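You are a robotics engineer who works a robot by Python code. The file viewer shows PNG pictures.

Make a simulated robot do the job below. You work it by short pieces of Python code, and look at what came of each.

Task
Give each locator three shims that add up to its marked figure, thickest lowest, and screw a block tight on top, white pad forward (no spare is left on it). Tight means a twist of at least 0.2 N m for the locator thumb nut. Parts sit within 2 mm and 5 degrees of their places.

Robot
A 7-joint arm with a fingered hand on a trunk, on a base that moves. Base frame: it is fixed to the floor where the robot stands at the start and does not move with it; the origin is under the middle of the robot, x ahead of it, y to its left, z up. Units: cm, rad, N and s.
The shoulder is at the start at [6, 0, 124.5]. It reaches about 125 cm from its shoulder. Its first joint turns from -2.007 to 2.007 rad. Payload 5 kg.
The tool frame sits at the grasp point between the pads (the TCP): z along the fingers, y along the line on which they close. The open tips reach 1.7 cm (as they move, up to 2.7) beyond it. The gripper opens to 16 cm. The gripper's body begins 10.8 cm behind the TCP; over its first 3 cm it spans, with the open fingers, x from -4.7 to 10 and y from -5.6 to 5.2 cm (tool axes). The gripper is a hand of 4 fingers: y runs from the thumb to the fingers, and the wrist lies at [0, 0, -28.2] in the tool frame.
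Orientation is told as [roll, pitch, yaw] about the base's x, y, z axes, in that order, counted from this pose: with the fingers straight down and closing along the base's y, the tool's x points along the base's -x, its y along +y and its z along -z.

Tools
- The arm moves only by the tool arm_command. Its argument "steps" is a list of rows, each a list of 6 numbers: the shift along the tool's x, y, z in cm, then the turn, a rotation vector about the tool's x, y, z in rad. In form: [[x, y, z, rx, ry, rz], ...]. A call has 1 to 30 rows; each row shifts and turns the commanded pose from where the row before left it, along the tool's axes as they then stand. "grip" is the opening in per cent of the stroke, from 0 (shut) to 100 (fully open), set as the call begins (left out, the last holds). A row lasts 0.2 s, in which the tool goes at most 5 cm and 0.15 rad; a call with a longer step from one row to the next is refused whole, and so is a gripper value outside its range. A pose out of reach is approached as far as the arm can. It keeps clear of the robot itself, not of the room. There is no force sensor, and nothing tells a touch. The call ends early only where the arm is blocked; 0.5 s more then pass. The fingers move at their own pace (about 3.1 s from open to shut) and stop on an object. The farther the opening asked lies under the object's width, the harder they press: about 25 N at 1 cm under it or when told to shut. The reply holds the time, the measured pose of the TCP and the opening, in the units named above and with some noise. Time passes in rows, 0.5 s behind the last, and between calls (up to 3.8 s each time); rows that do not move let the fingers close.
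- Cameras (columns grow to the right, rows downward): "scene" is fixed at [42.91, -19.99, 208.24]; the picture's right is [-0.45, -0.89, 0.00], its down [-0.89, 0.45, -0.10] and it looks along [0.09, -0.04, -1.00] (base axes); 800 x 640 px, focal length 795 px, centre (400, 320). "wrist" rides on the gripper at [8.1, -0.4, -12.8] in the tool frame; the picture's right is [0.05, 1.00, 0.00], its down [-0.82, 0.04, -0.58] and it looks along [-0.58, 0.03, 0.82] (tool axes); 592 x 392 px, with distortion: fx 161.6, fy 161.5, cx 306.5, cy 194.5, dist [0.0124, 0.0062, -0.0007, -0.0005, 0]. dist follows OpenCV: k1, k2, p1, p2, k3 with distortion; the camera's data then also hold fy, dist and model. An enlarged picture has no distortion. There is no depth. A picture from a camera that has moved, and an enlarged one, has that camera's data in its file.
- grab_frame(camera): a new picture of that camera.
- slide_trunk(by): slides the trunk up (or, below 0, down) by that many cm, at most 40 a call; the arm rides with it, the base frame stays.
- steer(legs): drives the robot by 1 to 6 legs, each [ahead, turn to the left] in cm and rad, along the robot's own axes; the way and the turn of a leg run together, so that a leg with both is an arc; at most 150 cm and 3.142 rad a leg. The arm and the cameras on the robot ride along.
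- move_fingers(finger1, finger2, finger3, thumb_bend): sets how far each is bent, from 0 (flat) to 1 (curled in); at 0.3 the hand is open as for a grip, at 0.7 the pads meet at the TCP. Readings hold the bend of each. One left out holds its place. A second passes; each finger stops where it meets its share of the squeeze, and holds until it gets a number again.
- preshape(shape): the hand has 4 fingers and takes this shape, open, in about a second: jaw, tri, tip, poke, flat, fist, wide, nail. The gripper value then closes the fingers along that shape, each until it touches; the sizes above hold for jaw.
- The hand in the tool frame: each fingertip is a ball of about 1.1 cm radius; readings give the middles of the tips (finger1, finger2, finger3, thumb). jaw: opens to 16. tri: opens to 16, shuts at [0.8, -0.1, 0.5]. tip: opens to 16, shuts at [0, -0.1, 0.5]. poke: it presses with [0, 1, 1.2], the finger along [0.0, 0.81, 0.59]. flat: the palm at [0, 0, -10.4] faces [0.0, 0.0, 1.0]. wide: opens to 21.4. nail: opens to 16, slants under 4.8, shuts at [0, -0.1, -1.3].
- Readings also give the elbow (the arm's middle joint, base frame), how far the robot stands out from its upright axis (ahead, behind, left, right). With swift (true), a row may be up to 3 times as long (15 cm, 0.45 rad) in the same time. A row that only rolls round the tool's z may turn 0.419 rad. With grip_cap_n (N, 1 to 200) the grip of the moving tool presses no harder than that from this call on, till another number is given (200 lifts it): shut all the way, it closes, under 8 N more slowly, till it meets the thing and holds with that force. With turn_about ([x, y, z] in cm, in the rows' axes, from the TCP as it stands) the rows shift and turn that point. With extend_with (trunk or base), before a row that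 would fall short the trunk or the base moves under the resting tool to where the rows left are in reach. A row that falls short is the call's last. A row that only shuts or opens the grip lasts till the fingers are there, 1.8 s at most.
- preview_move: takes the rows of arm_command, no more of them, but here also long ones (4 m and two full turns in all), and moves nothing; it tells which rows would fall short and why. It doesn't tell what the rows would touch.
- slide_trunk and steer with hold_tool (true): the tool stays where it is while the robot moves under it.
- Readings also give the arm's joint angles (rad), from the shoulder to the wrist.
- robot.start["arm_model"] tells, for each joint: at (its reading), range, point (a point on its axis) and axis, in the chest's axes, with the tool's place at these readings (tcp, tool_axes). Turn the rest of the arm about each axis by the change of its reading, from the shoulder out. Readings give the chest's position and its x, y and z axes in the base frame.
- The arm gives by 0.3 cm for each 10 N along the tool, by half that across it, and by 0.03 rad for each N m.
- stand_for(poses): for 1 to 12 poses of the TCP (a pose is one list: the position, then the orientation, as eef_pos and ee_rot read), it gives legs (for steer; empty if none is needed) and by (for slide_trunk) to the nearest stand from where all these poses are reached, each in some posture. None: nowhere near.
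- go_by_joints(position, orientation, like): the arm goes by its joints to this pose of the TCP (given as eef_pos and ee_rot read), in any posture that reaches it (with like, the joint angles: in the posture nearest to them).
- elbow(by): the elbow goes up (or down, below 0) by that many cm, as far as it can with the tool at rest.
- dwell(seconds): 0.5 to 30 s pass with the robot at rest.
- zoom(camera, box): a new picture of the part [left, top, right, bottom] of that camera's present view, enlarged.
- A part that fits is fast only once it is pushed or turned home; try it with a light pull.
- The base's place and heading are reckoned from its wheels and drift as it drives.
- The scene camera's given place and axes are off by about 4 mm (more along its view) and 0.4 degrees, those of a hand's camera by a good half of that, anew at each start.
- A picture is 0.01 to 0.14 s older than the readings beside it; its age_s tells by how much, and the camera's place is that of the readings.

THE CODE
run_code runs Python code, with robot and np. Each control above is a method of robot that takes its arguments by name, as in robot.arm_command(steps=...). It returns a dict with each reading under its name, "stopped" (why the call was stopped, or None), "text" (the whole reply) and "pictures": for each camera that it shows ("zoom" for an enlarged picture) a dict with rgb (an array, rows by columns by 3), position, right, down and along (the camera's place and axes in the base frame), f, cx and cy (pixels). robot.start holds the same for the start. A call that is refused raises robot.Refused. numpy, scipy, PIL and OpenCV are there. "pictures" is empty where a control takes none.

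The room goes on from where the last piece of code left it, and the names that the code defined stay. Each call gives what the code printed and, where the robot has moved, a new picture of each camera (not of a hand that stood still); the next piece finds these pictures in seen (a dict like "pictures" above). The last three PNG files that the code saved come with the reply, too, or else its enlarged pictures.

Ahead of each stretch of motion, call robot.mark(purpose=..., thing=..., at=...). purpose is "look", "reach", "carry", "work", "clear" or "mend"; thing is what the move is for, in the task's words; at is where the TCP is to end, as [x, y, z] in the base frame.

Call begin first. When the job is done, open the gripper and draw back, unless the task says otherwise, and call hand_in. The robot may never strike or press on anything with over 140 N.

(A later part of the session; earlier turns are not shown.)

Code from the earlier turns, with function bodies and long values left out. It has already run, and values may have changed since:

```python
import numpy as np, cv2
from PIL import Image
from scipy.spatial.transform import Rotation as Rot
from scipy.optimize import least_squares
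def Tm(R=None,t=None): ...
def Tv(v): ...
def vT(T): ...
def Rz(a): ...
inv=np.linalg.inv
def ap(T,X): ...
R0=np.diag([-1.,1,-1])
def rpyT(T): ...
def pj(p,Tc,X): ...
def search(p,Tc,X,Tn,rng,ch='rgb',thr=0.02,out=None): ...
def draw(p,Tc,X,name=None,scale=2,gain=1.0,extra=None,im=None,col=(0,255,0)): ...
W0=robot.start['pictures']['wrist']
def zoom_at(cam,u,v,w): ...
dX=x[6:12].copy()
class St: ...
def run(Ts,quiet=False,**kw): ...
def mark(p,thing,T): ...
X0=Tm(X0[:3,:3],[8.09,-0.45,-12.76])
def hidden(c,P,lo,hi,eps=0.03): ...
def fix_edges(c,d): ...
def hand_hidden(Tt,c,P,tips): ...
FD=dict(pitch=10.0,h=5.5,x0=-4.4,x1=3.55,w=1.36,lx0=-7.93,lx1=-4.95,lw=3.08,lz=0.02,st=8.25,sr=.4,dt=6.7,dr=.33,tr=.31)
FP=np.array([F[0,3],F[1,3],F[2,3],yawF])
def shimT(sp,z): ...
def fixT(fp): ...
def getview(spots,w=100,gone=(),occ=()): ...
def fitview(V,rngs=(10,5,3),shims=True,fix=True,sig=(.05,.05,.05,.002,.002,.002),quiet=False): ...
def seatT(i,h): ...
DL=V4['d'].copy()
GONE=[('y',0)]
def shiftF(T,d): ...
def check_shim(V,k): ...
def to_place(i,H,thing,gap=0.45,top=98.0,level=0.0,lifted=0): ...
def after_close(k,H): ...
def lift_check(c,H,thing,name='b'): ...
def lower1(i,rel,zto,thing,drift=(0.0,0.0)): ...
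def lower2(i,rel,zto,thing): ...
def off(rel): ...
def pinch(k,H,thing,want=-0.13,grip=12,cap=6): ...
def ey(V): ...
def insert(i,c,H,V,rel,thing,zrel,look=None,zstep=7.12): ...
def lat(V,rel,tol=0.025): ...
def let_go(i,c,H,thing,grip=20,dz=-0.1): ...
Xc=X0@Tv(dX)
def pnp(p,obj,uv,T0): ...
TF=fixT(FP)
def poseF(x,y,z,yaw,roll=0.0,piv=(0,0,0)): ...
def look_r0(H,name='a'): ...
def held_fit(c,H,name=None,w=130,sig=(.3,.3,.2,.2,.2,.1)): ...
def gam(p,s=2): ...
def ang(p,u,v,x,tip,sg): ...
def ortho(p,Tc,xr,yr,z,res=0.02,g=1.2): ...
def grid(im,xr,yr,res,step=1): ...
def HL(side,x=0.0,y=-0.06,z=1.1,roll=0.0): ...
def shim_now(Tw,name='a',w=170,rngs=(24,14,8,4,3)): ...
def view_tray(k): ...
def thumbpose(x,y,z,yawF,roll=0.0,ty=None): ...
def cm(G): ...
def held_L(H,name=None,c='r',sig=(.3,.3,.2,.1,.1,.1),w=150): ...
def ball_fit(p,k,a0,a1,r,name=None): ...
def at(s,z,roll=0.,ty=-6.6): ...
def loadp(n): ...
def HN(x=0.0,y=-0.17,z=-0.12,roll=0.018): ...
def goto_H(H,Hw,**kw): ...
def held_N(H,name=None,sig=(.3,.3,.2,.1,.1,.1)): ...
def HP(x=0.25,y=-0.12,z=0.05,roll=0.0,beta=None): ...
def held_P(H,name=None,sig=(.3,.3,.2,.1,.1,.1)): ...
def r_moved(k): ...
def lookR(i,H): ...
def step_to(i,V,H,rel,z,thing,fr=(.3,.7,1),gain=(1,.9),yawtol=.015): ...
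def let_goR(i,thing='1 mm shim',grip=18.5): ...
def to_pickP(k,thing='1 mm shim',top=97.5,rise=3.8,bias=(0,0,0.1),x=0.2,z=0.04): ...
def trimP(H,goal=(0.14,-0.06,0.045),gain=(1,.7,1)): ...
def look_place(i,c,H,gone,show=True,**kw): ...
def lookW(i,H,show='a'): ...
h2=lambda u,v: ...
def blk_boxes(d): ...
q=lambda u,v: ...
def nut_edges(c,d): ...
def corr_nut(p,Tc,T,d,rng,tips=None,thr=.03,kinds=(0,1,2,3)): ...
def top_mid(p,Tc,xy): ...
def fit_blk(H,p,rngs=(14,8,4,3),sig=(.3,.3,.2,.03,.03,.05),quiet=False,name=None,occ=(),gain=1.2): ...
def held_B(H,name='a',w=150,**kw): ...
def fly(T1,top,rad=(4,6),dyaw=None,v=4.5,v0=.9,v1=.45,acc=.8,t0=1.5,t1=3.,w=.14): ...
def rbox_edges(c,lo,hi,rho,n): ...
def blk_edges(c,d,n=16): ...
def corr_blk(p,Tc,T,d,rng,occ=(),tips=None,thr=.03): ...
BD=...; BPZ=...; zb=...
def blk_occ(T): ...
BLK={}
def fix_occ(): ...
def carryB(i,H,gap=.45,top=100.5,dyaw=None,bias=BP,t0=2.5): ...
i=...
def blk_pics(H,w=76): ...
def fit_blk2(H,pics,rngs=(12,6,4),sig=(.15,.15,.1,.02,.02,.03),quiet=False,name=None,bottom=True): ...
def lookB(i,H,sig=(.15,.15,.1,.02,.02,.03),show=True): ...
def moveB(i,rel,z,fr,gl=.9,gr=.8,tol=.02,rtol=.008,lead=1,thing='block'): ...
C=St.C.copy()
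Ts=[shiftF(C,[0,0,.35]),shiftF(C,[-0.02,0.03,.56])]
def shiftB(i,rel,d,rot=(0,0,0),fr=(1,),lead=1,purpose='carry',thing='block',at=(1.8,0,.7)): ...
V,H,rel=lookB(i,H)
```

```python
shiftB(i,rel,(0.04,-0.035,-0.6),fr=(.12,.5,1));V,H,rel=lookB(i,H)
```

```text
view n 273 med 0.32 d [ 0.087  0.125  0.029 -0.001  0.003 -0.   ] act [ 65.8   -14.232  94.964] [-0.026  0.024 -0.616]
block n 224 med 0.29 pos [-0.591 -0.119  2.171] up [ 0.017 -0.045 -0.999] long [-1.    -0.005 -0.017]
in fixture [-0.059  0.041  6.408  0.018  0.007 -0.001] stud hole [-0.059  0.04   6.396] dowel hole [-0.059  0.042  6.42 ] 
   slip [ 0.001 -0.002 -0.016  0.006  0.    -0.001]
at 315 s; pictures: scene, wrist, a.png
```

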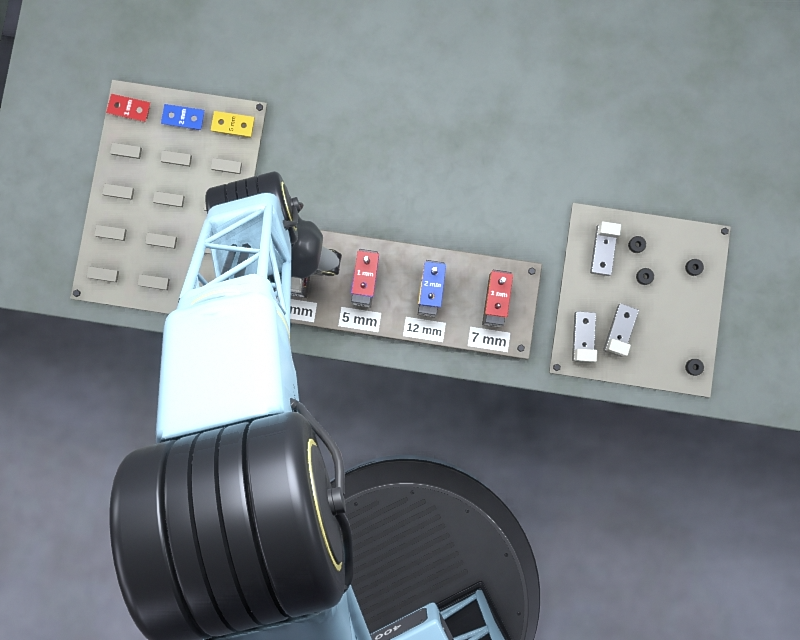

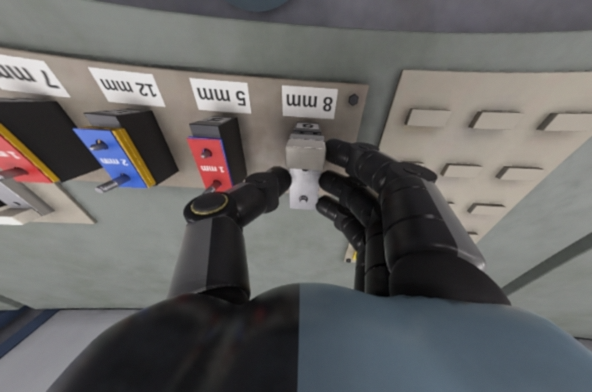

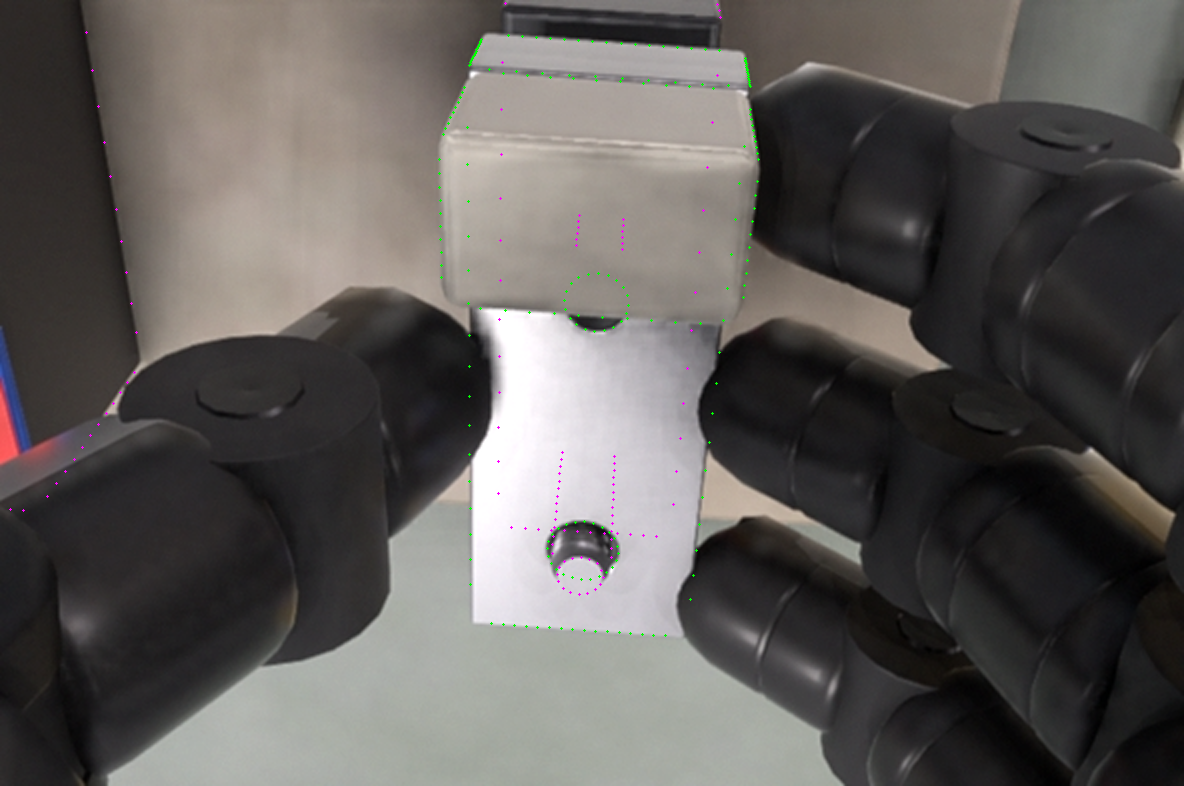

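```python
shiftB(i,rel,(0.01,-0.005,-0.9),fr=(.3,.65,.9,1));V,H,rel=lookB(i,H,show=False)
if abs(vT(rel)[2]-5.5)<0.12:
    mark('clear','block',Tm(t=[0,0,5])@St.C);run([St.C]*2,grip=24);V,H,rel=lookB(i,H);BLK[i]=seatT(i,0)@rel
```

```text
view n 276 med 0.31 d [ 0.037  0.035  0.048 -0.001  0.002 -0.   ] act [ 65.856 -14.258  94.142] [-0.027  0.024 -0.616]
block n 229 med 0.34 pos [-0.589 -0.121  2.163] up [ 0.02  -0.04  -0.999] long [-1.    -0.002 -0.019]
in fixture [0.    0.05  5.594 0.013 0.004 0.001] stud hole [0.    0.053 5.586] dowel hole [0.    0.048 5.602] 
   slip [-0.002 -0.001  0.008 -0.005 -0.003  0.002]
t 318.3 pos [65.85, -14.45, 94.14] [-0.026, 0.022, -0.614] err [-0.109 -0.12  -0.012  0.     0.002 -0.003] w 3.82 stopped None 
  tips [[2.98, 3.02, 0.75], [-0.05, 3.03, 0.69], [-3.02, 3.0, 0.57], [-0.02, -3.26, 0.35]] q [0.223, 0.698, -0.007, 1.915, -0.023, 0.56, -1.166]
view n 273 med 0.3 d [ 0.043  0.038  0.043 -0.001  0.002 -0.   ] act [ 65.843 -14.254  94.116] [-0.026  0.025 -0.616]
block n 264 med 0.34 pos [-0.595 -0.125  2.162] up [ 0.021 -0.027 -0.999] long [-1.    -0.002 -0.021]
in fixture [-0.009  0.044  5.568  0.001  0.004  0.002] stud hole [-0.009  0.047  5.561] dowel hole [-0.009  0.042  5.576] 
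   slip [ 0.006 -0.004  0.001 -0.013 -0.001  0.   ]
at 318 s; pictures: scene, wrist, a.png
```

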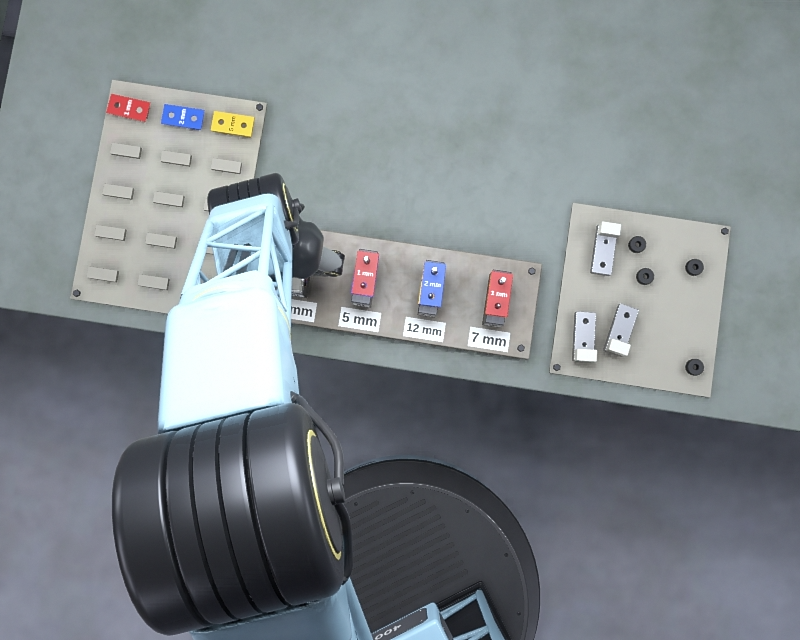

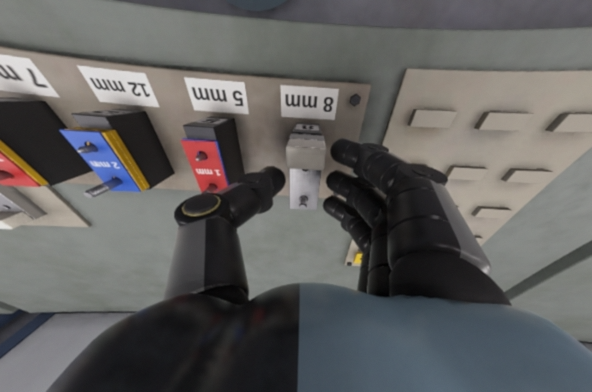

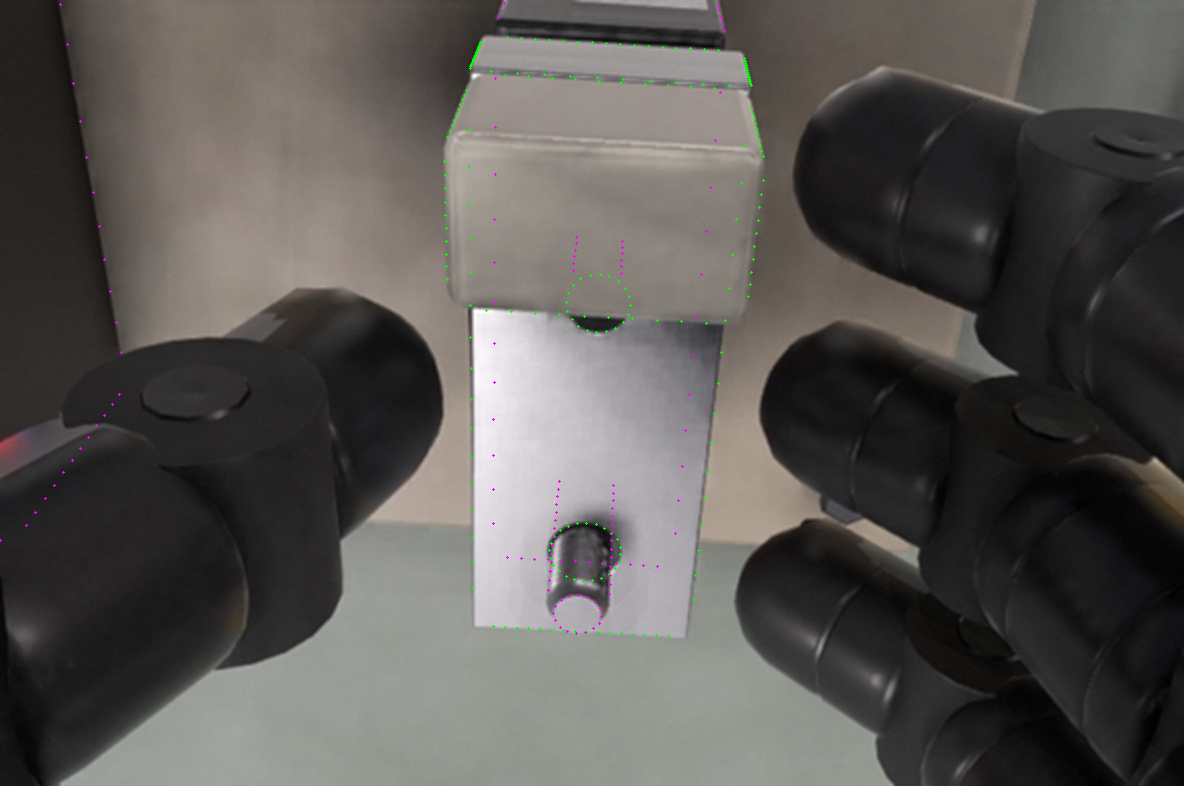

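```python
def to_blk(k,Hw,top=99.5,grip=24,rise=3.8,bias=(0.05,0,0.03),dyaw=None,**kw):
    G=shimT(BPZ[k],zb)@inv(Hw);T1=Tm(G[:3,:3],G[:3,3]-np.array(bias))
    Ts=fly(T1,top,rad=(max(top-St.C[2,3]-rise,1.2),6),t0=rise,t1=4,v=4.3,v1=.35,dyaw=dyaw);mark('reach','block',T1);print('rows',len(Ts))
    run(Ts,**(dict(grip=grip) if grip else {}),**kw)
    H=inv(St.T)@shimT(BPZ[k],zb);return held_B(H,w=150,sig=(.3,.3,.3,.004,.004,.05))
HB3=Tm(R0@Rz(np.pi),[0.1,-0.1,2.17])
print(rpyT(shimT(BPZ[3],zb)@inv(HB3)))
H=to_blk(3,HB3)
```

```text
[ 0.     0.    -0.621]
rows 19
t 322.5 pos [47.24, -57.46, 87.66] [-0.002, 0.002, -0.62] err [ 0.104 -0.226 -0.169  0.002  0.002 -0.001] w 3.71 stopped None 
  tips [[2.98, 3.02, 0.75], [-0.05, 3.03, 0.69], [-3.02, 3.0, 0.57], [-0.02, -3.26, 0.35]] q [0.962, 0.902, 0.019, 1.658, -0.03, 0.581, -1.874]
block n 174 med 0.38 pos [-0.128 -0.042  2.044] rot [ 0.     0.005 -0.002] up [ 0.007 -0.002 -1.   ]
at 322 s; pictures: scene, wrist, a.png
```

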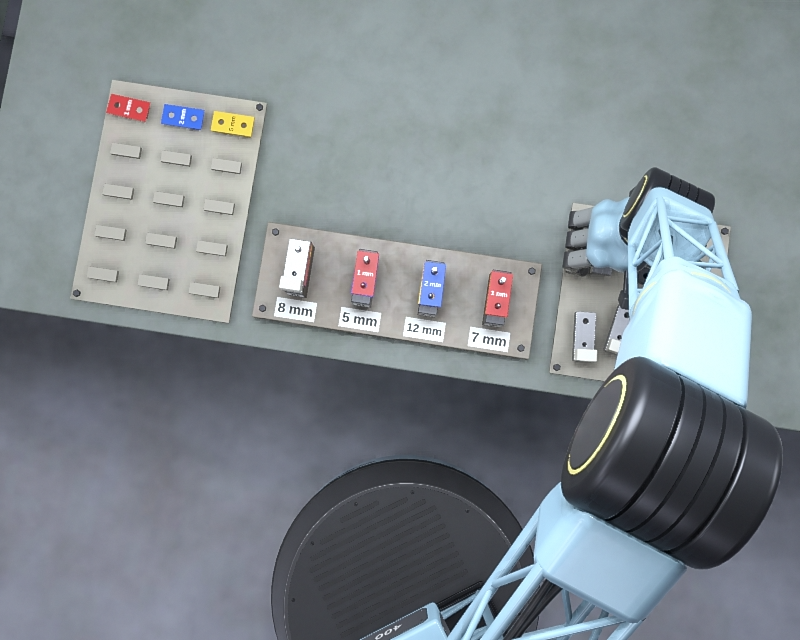

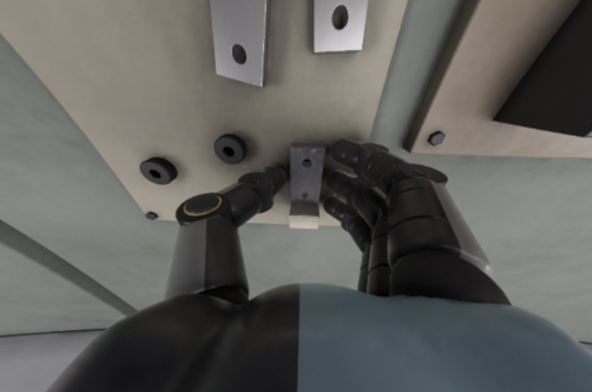

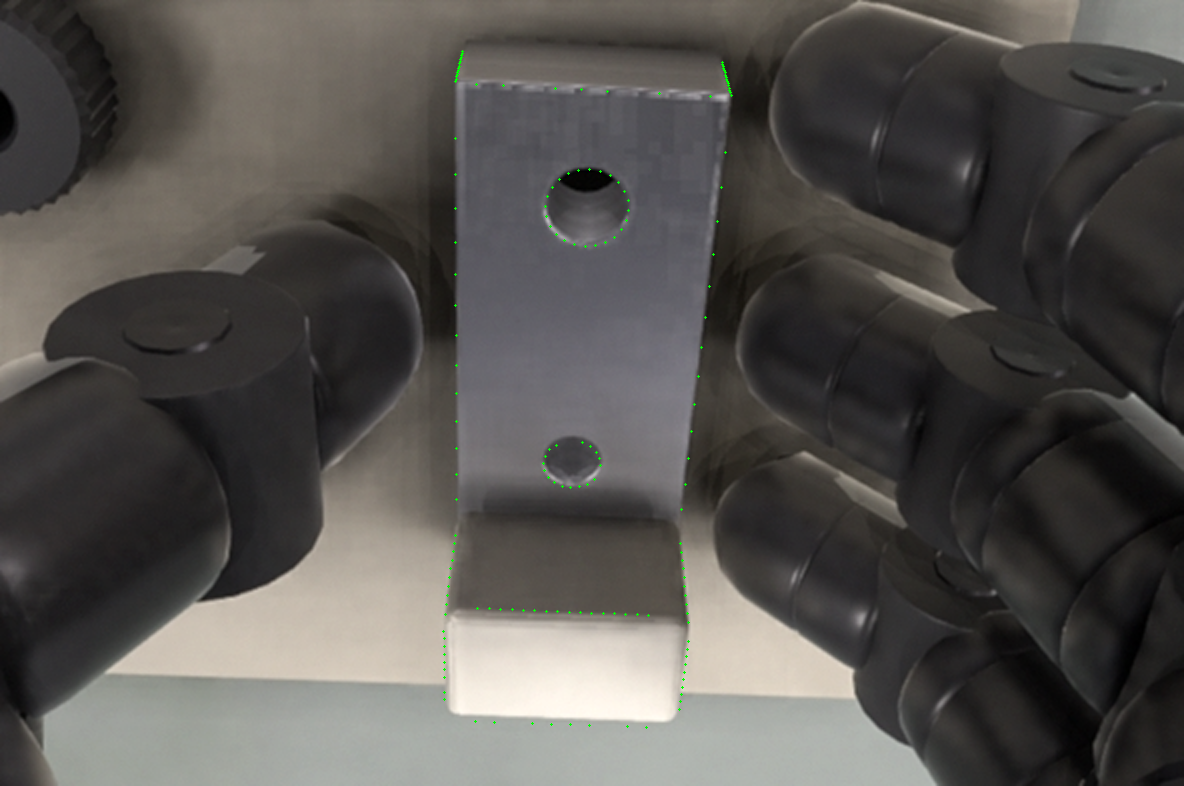

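```python
def blk_vis(cc,P,K,d):
    bx=blk_boxes(d);front=cc[0]<d['xf']
    hid=hidden(cc,P,*bx[1],-0.03)&(K!=1)&((P[:,0]>d['xf']+.1)|(not front))
    return ~hid&~((K==1)&(P[:,2]<d['t']+.25))
def corr_blk(p,Tc,T,d,rng,occ=(),tips=None,thr=.03):
    cc=ap(inv(T),Tc[:3,3]);P,Tn,K=blk_edges(cc,d);Pw=ap(T,P)
    uv,nn,g,ok=search(p,Tc,Pw,Tn@T[:3,:3].T,rng,'rgb',thr);ok&=blk_vis(cc,P,K,d)&~((K==0)&(P[:,2]<.1))
    for To,lo,hi in occ: ok&=~hidden(ap(inv(To),Tc[:3,3]),ap(inv(To),Pw),lo,hi,-0.1)
    if tips is not None: ok&=~hand_hidden(Tc@inv(X0@Tv(dX)),Tc[:3,3],Pw,tips)
    return (cc,ok,uv[ok],nn[ok],K[ok]) if ok.sum()>5 else None
def blk_pics(H,w=76):
    Q=([-4.0,0,2.4],[-2.6,0,3.4],[1.6,0,1.4]) if H[0,0]<-.7 else ([-3.3,0,2.8],[-.5,0,1.4],[2.3,0,1.2])
    return [zoom_at('wrist',*pj(W0,Xc,ap(H,q))[0],w) for q in Q]
def fit_blk2(H,pics,rngs=(12,6,4),sig=(.15,.15,.1,.02,.02,.03),quiet=False,name=None,bottom=True):
    x=np.zeros(6);T0=H.copy()
    for rng in rngs:
        T=T0@Tv(x);cc=ap(inv(T),Xc[:3,3]);P,Tn,K=blk_edges(cc,BD,24);Pw=ap(T,P)
        vis=blk_vis(cc,P,K,BD)&~hand_hidden(np.eye(4),Xc[:3,3],Pw,St.tips)
        if not bottom: vis&=P[:,2]>.1
        G=[]
        for p in pics:
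            uv,nn,g,ok=search(p,Xc,Pw,Tn@T[:3,:3].T,rng,'rgb',.03);ok&=vis;G.append((p,P[ok],uv[ok],nn[ok],np.where(K[ok]==1,.7,1.)))
        def f(x):
            T=T0@Tv(x);res=np.concatenate([((pj(p,Xc,ap(T,P))-uv)*nn).sum(1) for p,P,uv,nn,w in G]);wt=np.concatenate([g[4] for g in G]);sc=max(1.,rng/4)
            return np.r_[.6*wt*np.sign(res)*sc*np.sqrt(np.log1p((res/sc)**2)),x/np.array(sig)]
        r=least_squares(f,x,x_scale='jac');x=r.x
    T=T0@Tv(x)
    if not quiet: print('block n',len(r.fun),'med',(np.median(abs(r.fun))/.6).round(2),'pos',T[:3,3].round(3),'up',T[:3,2].round(3),'long',T[:3,0].round(3))
    if name: Image.fromarray(np.vstack([draw(p,Xc,ap(T,P),None,1.5,1.25) for p,P,*_ in (G[0],G[-1])])).save(name+'.png')
    return T
H=held_B(H,w=160,sig=(.3,.3,.3,.004,.004,.05));H=fit_blk2(H,blk_pics(H),name='b',bottom=False)
```

```text
block n 158 med 0.2 pos [-0.128 -0.042  2.153] rot [ 0.001 -0.002  0.001] up [ 0.006 -0.001 -1.   ]
block n 261 med 0.34 pos [-0.115 -0.046  2.141] up [-0.016  0.003 -1.   ] long [ 1.     0.001 -0.016]
at 322 s; pictures: a.png, b.png
```

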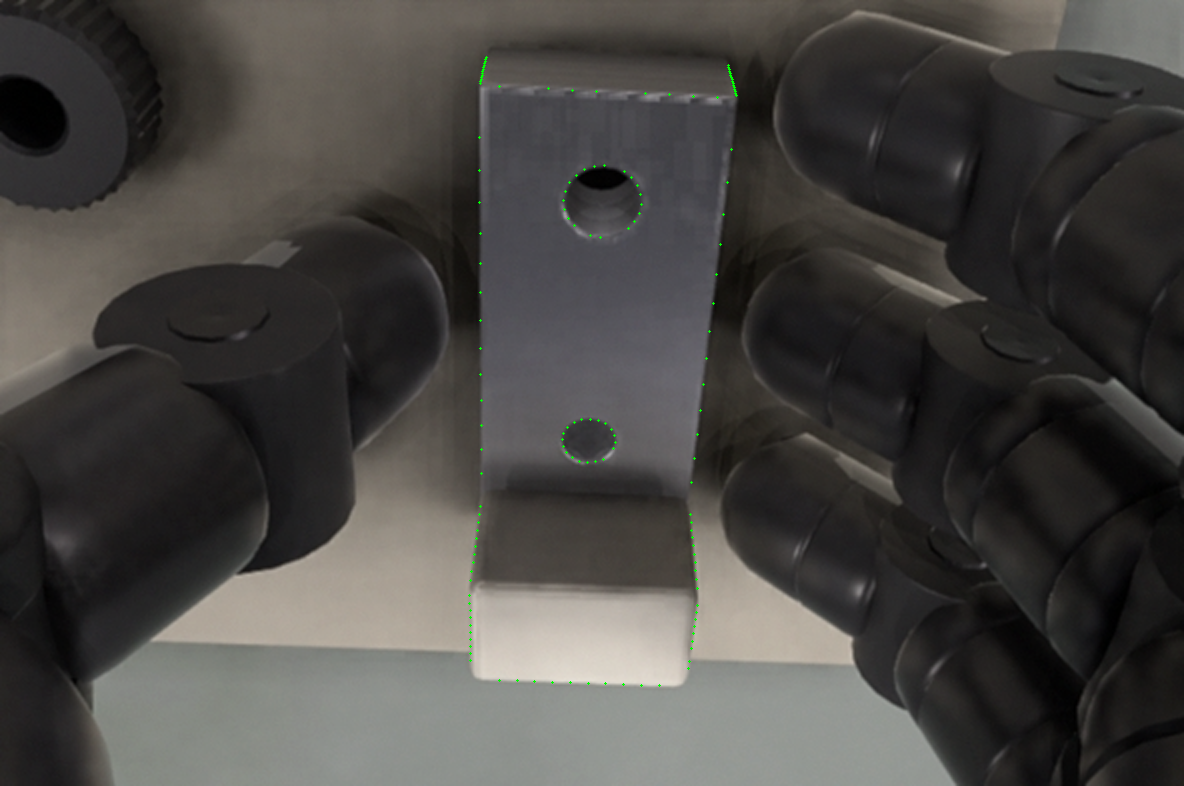

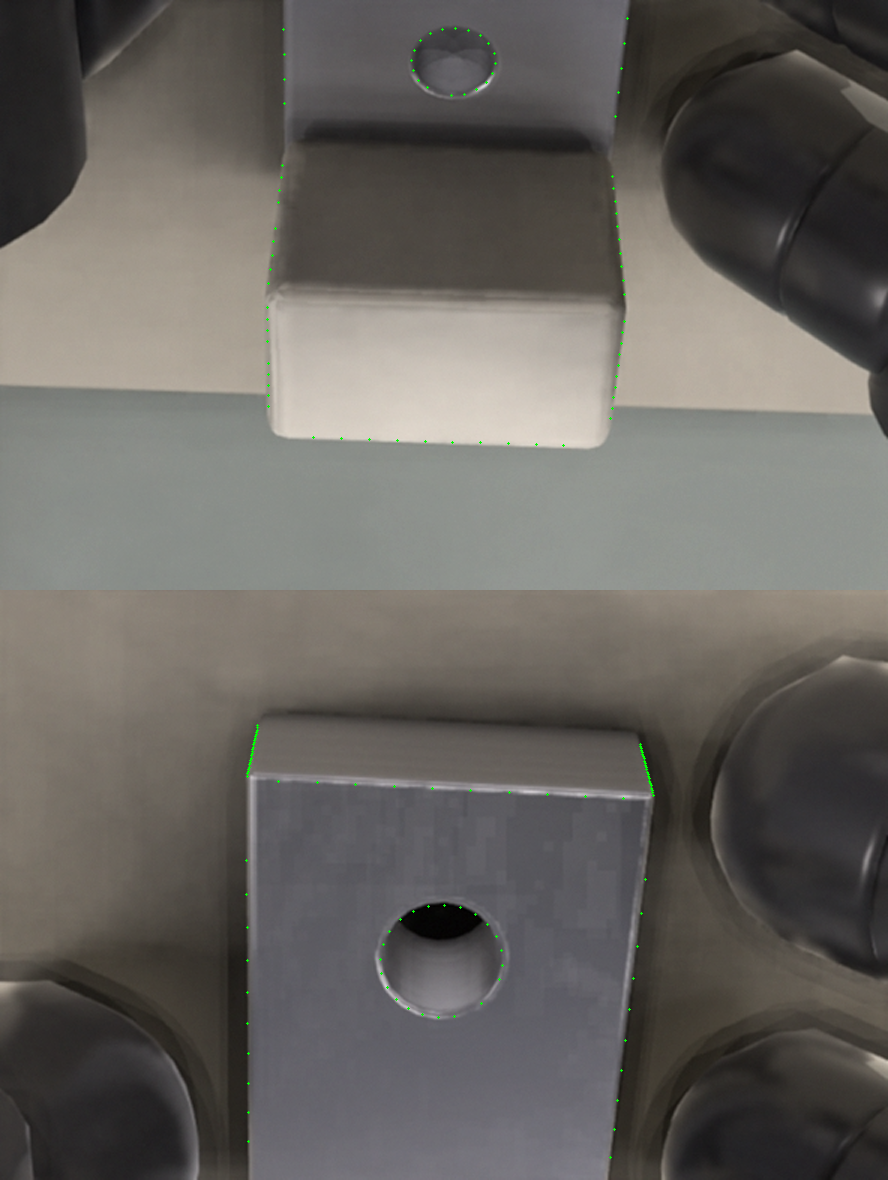

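```python
T1=St.C@Tm(t=[-0.28,0.06,0.0]);mark('reach','block',T1);run([T1]*3,grip=10,grip_cap_n=15) if False else None
run([T1],quiet=True);run([T1]*2,grip=10,grip_cap_n=15)
H=Tm(t=[0.28,-0.06,0])@held_B.__globals__['H'];H=Tm(inv(St.T)[:3,:3]@shimT(BPZ[3],zb)[:3,:3],H[:3,3])
H=held_B(H,w=160,sig=(.3,.3,.3,.003,.003,.05))
PK=blk_pics(H);Hk=fit_blk2(H,PK,bottom=False)
```

```text
t 324.2 pos [47.47, -57.55, 87.51] [0.0, 0.0, -0.62] err [ 0.145 -0.226 -0.019  0.     0.    -0.001] w 2.54 stopped None 
  tips [[3.03, 2.26, 0.47], [-0.04, 2.26, 0.54], [-3.06, 2.3, 0.59], [0.02, -2.52, 0.37]] q [0.96, 0.908, 0.019, 1.649, -0.03, 0.585, -1.873]
block n 123 med 0.28 pos [ 0.16  -0.078  2.085] rot [ 0.001 -0.001  0.008] up [-0.001  0.001 -1.   ]
block n 194 med 0.52 pos [ 0.182 -0.09   2.056] up [-0.012  0.011 -1.   ] long [ 1.    -0.004 -0.012]
at 324 s; pictures: scene, wrist, a.png
```

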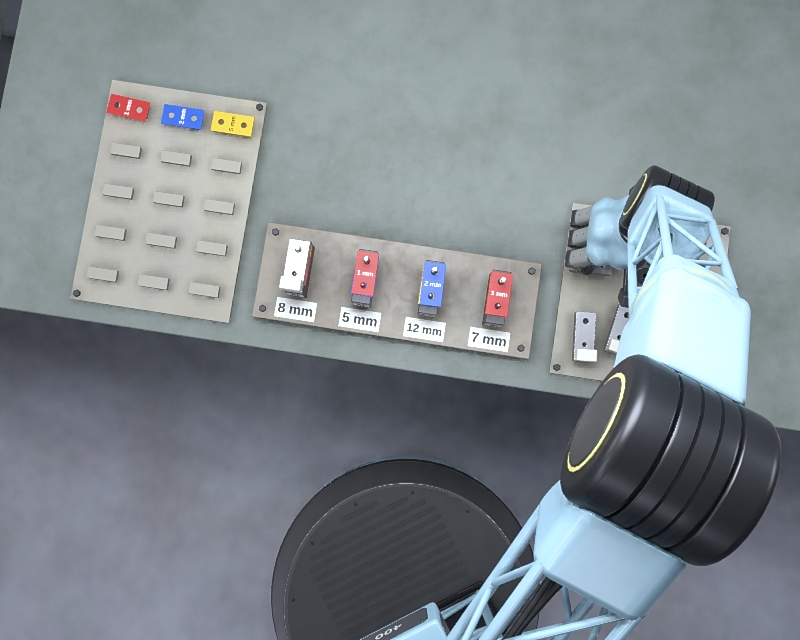

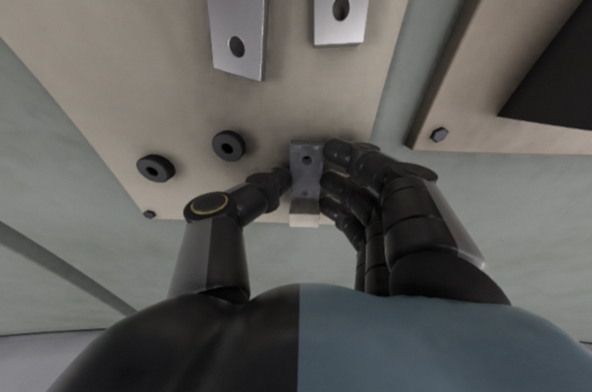

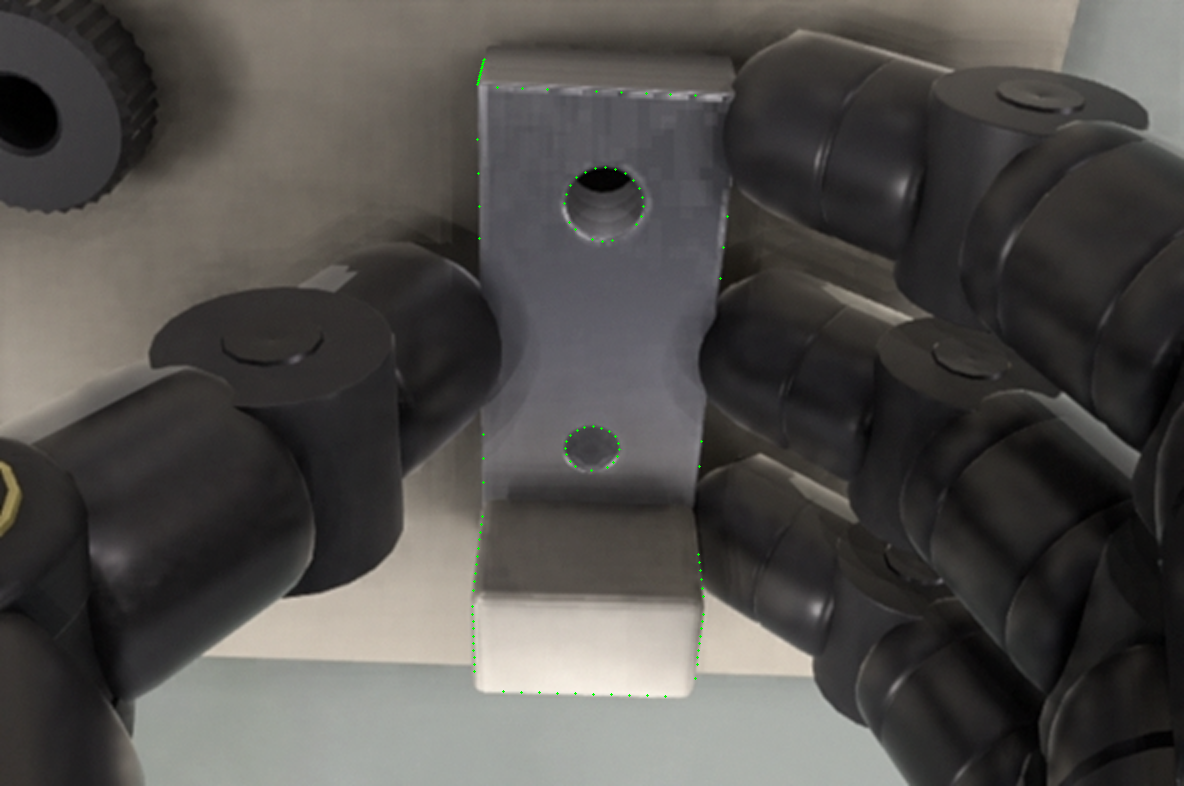

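```python
def spots2(i):
    S=[(3,-10*i,3),(-6.2,-10*i,0)]
    for j in (i-1,i+1):
        if 0<=j<4: S+=[(-6,-10*j,0.3),(2,-10*j,5.5),(2,-10*j,1)]
    for j in (i-2,i+2):
        if 0<=j<4: S+=[(0,-10*j,4)]
    return [ap(TF,s) for s in S]
def lookB(i,H,sig=(.15,.15,.1,.02,.02,.03),show=True):
    V=getview(spots2(i),gone=GONE);c=pj(W0,Xc,ap(H,[-.6,0,1.4]))[0];p=zoom_at('wrist',c[0],c[1],170)
    V['pics'].append(p);V['d']=DL.copy();V['occ']=blk_occ(V['T']@Tv(V['d'])@H)+fix_occ()
    fitview(V,sig=(.2,.2,.2,.003,.003,.003),rngs=(20,12,7,4,3))
    H2=fit_blk(H,p,rngs=(10,5),sig=sig,quiet=True);H2=fit_blk2(H2,blk_pics(H2),rngs=(8,5,4),sig=sig);rel=inv(seatT(i,0))@V['A']@H2
    print('in fixture',vT(rel),'stud hole',off(rel),'dowel hole',ap(rel,[-1.8,0,0])+[1.8,0,0],'\n   slip',vT(inv(H)@H2))
    if show:
        im=draw(p,Xc,ap(H2,blk_edges(ap(inv(H2),Xc[:3,3]),BD)[0]),None,2,1.3)
        draw(p,V['Tc'],ap(fixT(FP),fix_edges(ap(inv(fixT(FP)),V['Tc'][:3,3]),FD)[0]),'a',2,im=im,col=(255,0,255))
    return V,H2,rel
i=1;carryB(i,H,dyaw=-np.pi,bias=np.array([0.05,0.03,0.0]),t0=3.5);H0=H.copy();V,H,rel=lookB(i,H,sig=(.15,.15,.1,.01,.006,.03))
```

```text
rows 27
t 330.1 pos [60.07, -22.92, 97.34] [0.003, -0.003, 2.515] err [-0.041  0.058 -0.138 -0.002 -0.002  0.001] w 2.55 stopped None 
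  tips [[3.03, 2.26, 0.47], [-0.04, 2.26, 0.54], [-3.06, 2.3, 0.59], [0.02, -2.52, 0.37]] q [-0.169, 0.744, -0.724, 2.009, 0.777, 0.689, 1.138]
view n 339 med 0.34 d [ 0.111 -0.071  0.011  0.002 -0.002  0.   ] act [ 60.321 -22.949  97.203] [ 0.002 -0.002  2.516]
block n 223 med 0.55 pos [ 0.209 -0.082  2.06 ] up [-0.004  0.001 -1.   ] long [ 1.    -0.003 -0.004]
in fixture [ 0.202  0.013  8.766 -0.001 -0.002 -0.003] stud hole [0.202 0.007 8.769] dowel hole [0.202 0.019 8.764] 
   slip [ 0.049  0.003  0.025 -0.    -0.003 -0.004]
at 330 s; pictures: scene, wrist, a.png
```

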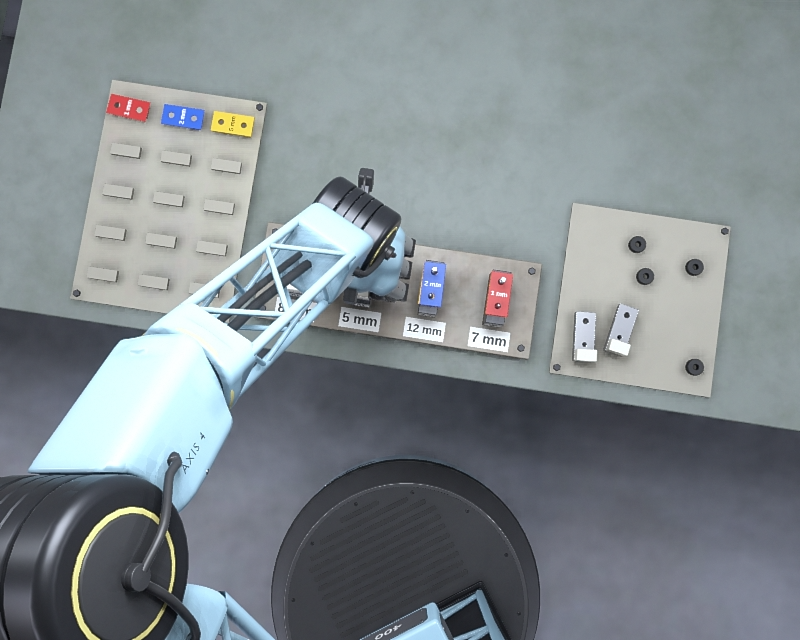

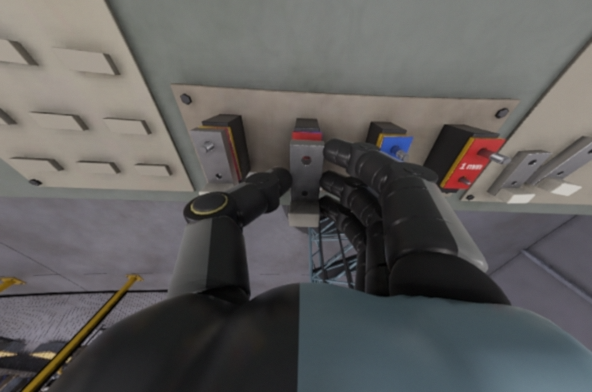

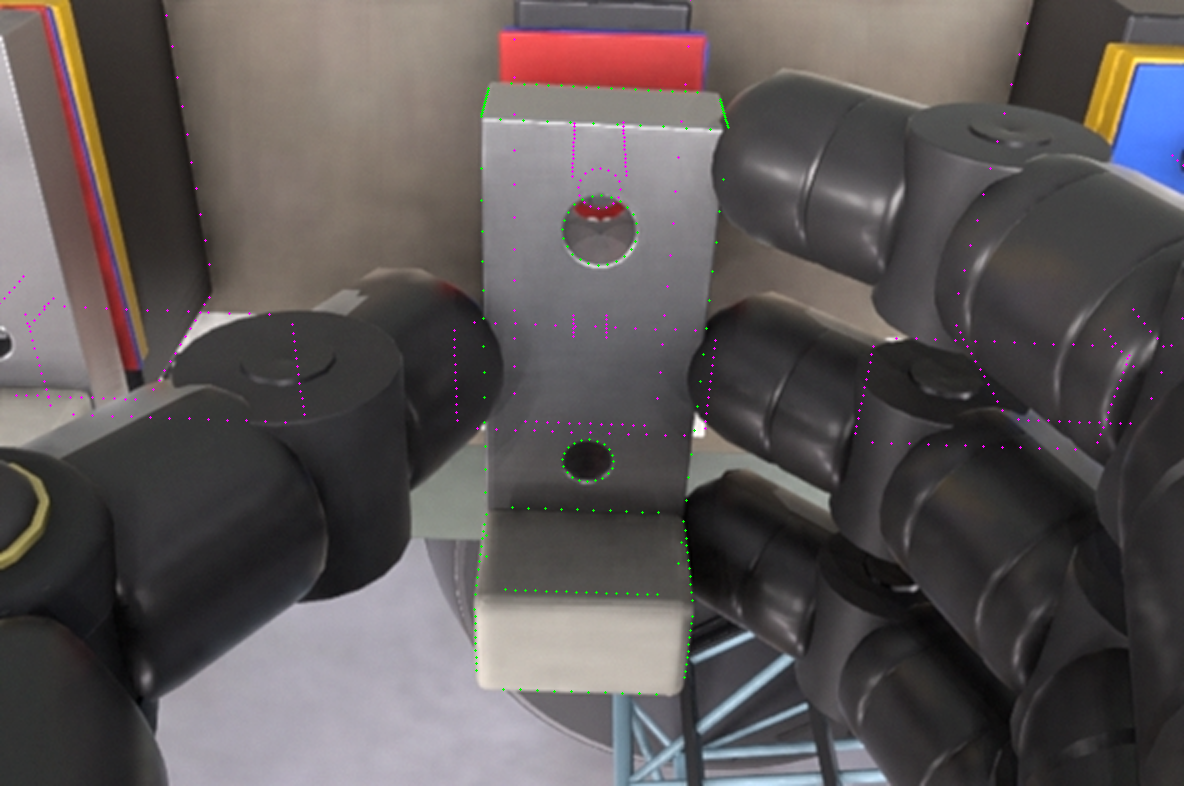

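```python
def ovl(p,V,H,scale=1.5,gain=1.3):
    im=draw(p,Xc,ap(H,blk_edges(ap(inv(H),Xc[:3,3]),BD)[0]),None,scale,gain)
    return draw(p,V['Tc'],ap(fixT(FP),fix_edges(ap(inv(fixT(FP)),V['Tc'][:3,3]),FD)[0]),None,scale,im=im,col=(255,0,255))
pp=[zoom_at('wrist',*pj(V['pw'],V['Tc'],ap(TF,q))[0],w) for q,w in [((1.8,-10,8.5),50),((1.8,0,7.5),60),((1.8,-20,7),60),((1.8,-30,6),90)]]
Image.fromarray(np.vstack([np.hstack([ovl(p,V,H,1.2) for p in pp[:2]]),np.hstack([ovl(p,V,H,1.2) for p in pp[2:]])])).save('b.png')
```

```text
at 330 s; pictures: b.png
```

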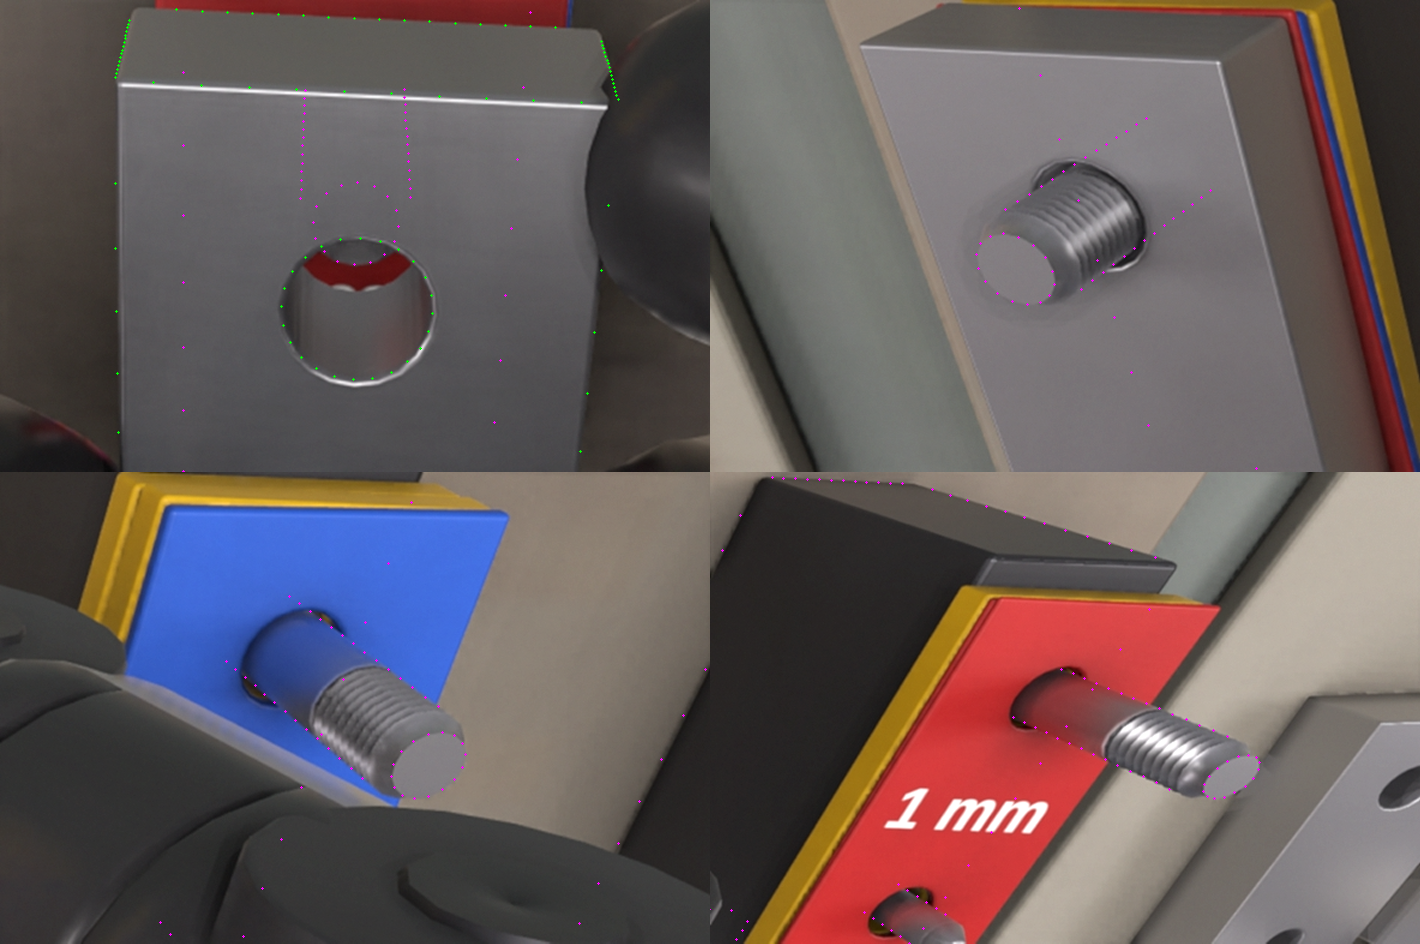

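```python
sg=(.1,.1,.05,.01,.006,.03)
shiftB(i,rel,(-0.2,-0.005,-0.5),fr=(.3,1));V,H,rel=lookB(i,H,sig=sg)
```

```text
view n 326 med 0.31 d [ 0.063 -0.055  0.108  0.001 -0.002 -0.001] act [ 60.097 -22.814  96.622] [ 0.002 -0.003  2.517]
block n 217 med 0.53 pos [ 0.214 -0.082  2.056] up [-0.007  0.001 -1.   ] long [ 1.    -0.003 -0.007]
in fixture [-0.055 -0.007  8.189 -0.001 -0.004 -0.003] stud hole [-0.055 -0.012  8.195] dowel hole [-0.055 -0.002  8.182] 
   slip [ 0.005  0.     0.004  0.    -0.003 -0.   ]
at 331 s; pictures: scene, wrist, a.png
```

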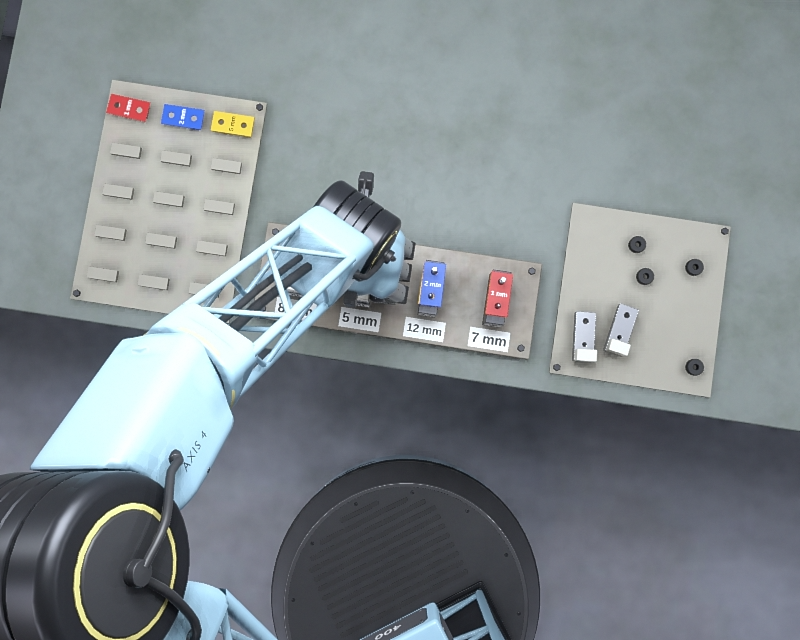

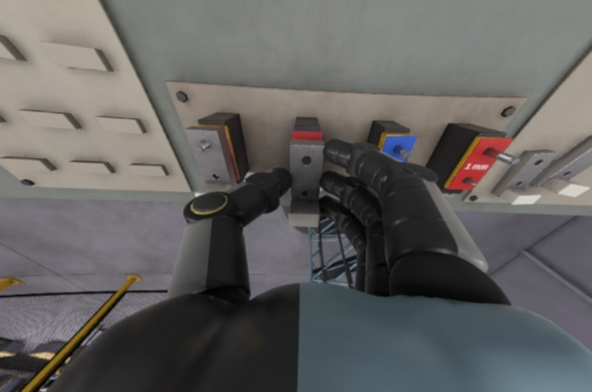

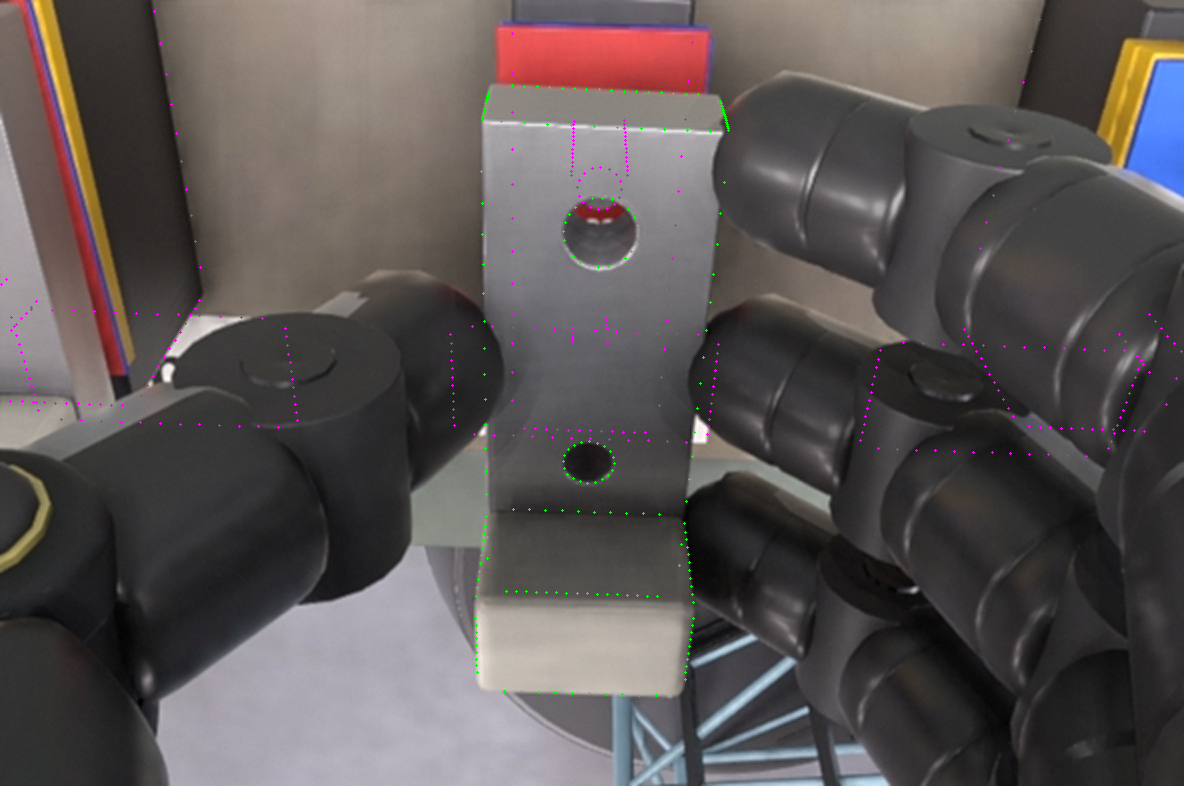

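```python
shiftB(i,rel,(0.02,0.0,-1.1),fr=(.2,.6,1));V,H,rel=lookB(i,H,sig=sg)
```

```text
view n 280 med 0.33 d [ 0.084 -0.065  0.109  0.002 -0.002 -0.001] act [ 60.115 -22.891  95.56 ] [ 0.001 -0.003  2.516]
block n 217 med 0.55 pos [ 0.213 -0.086  2.065] up [-0.008  0.004 -1.   ] long [ 1.    -0.002 -0.008]
in fixture [ 0.004 -0.053  7.119  0.003 -0.004 -0.004] stud hole [ 0.003 -0.06   7.127] dowel hole [ 0.004 -0.046  7.111] 
   slip [-0.001  0.004 -0.008  0.003 -0.001 -0.001]
at 332 s; pictures: scene, wrist, a.png
```

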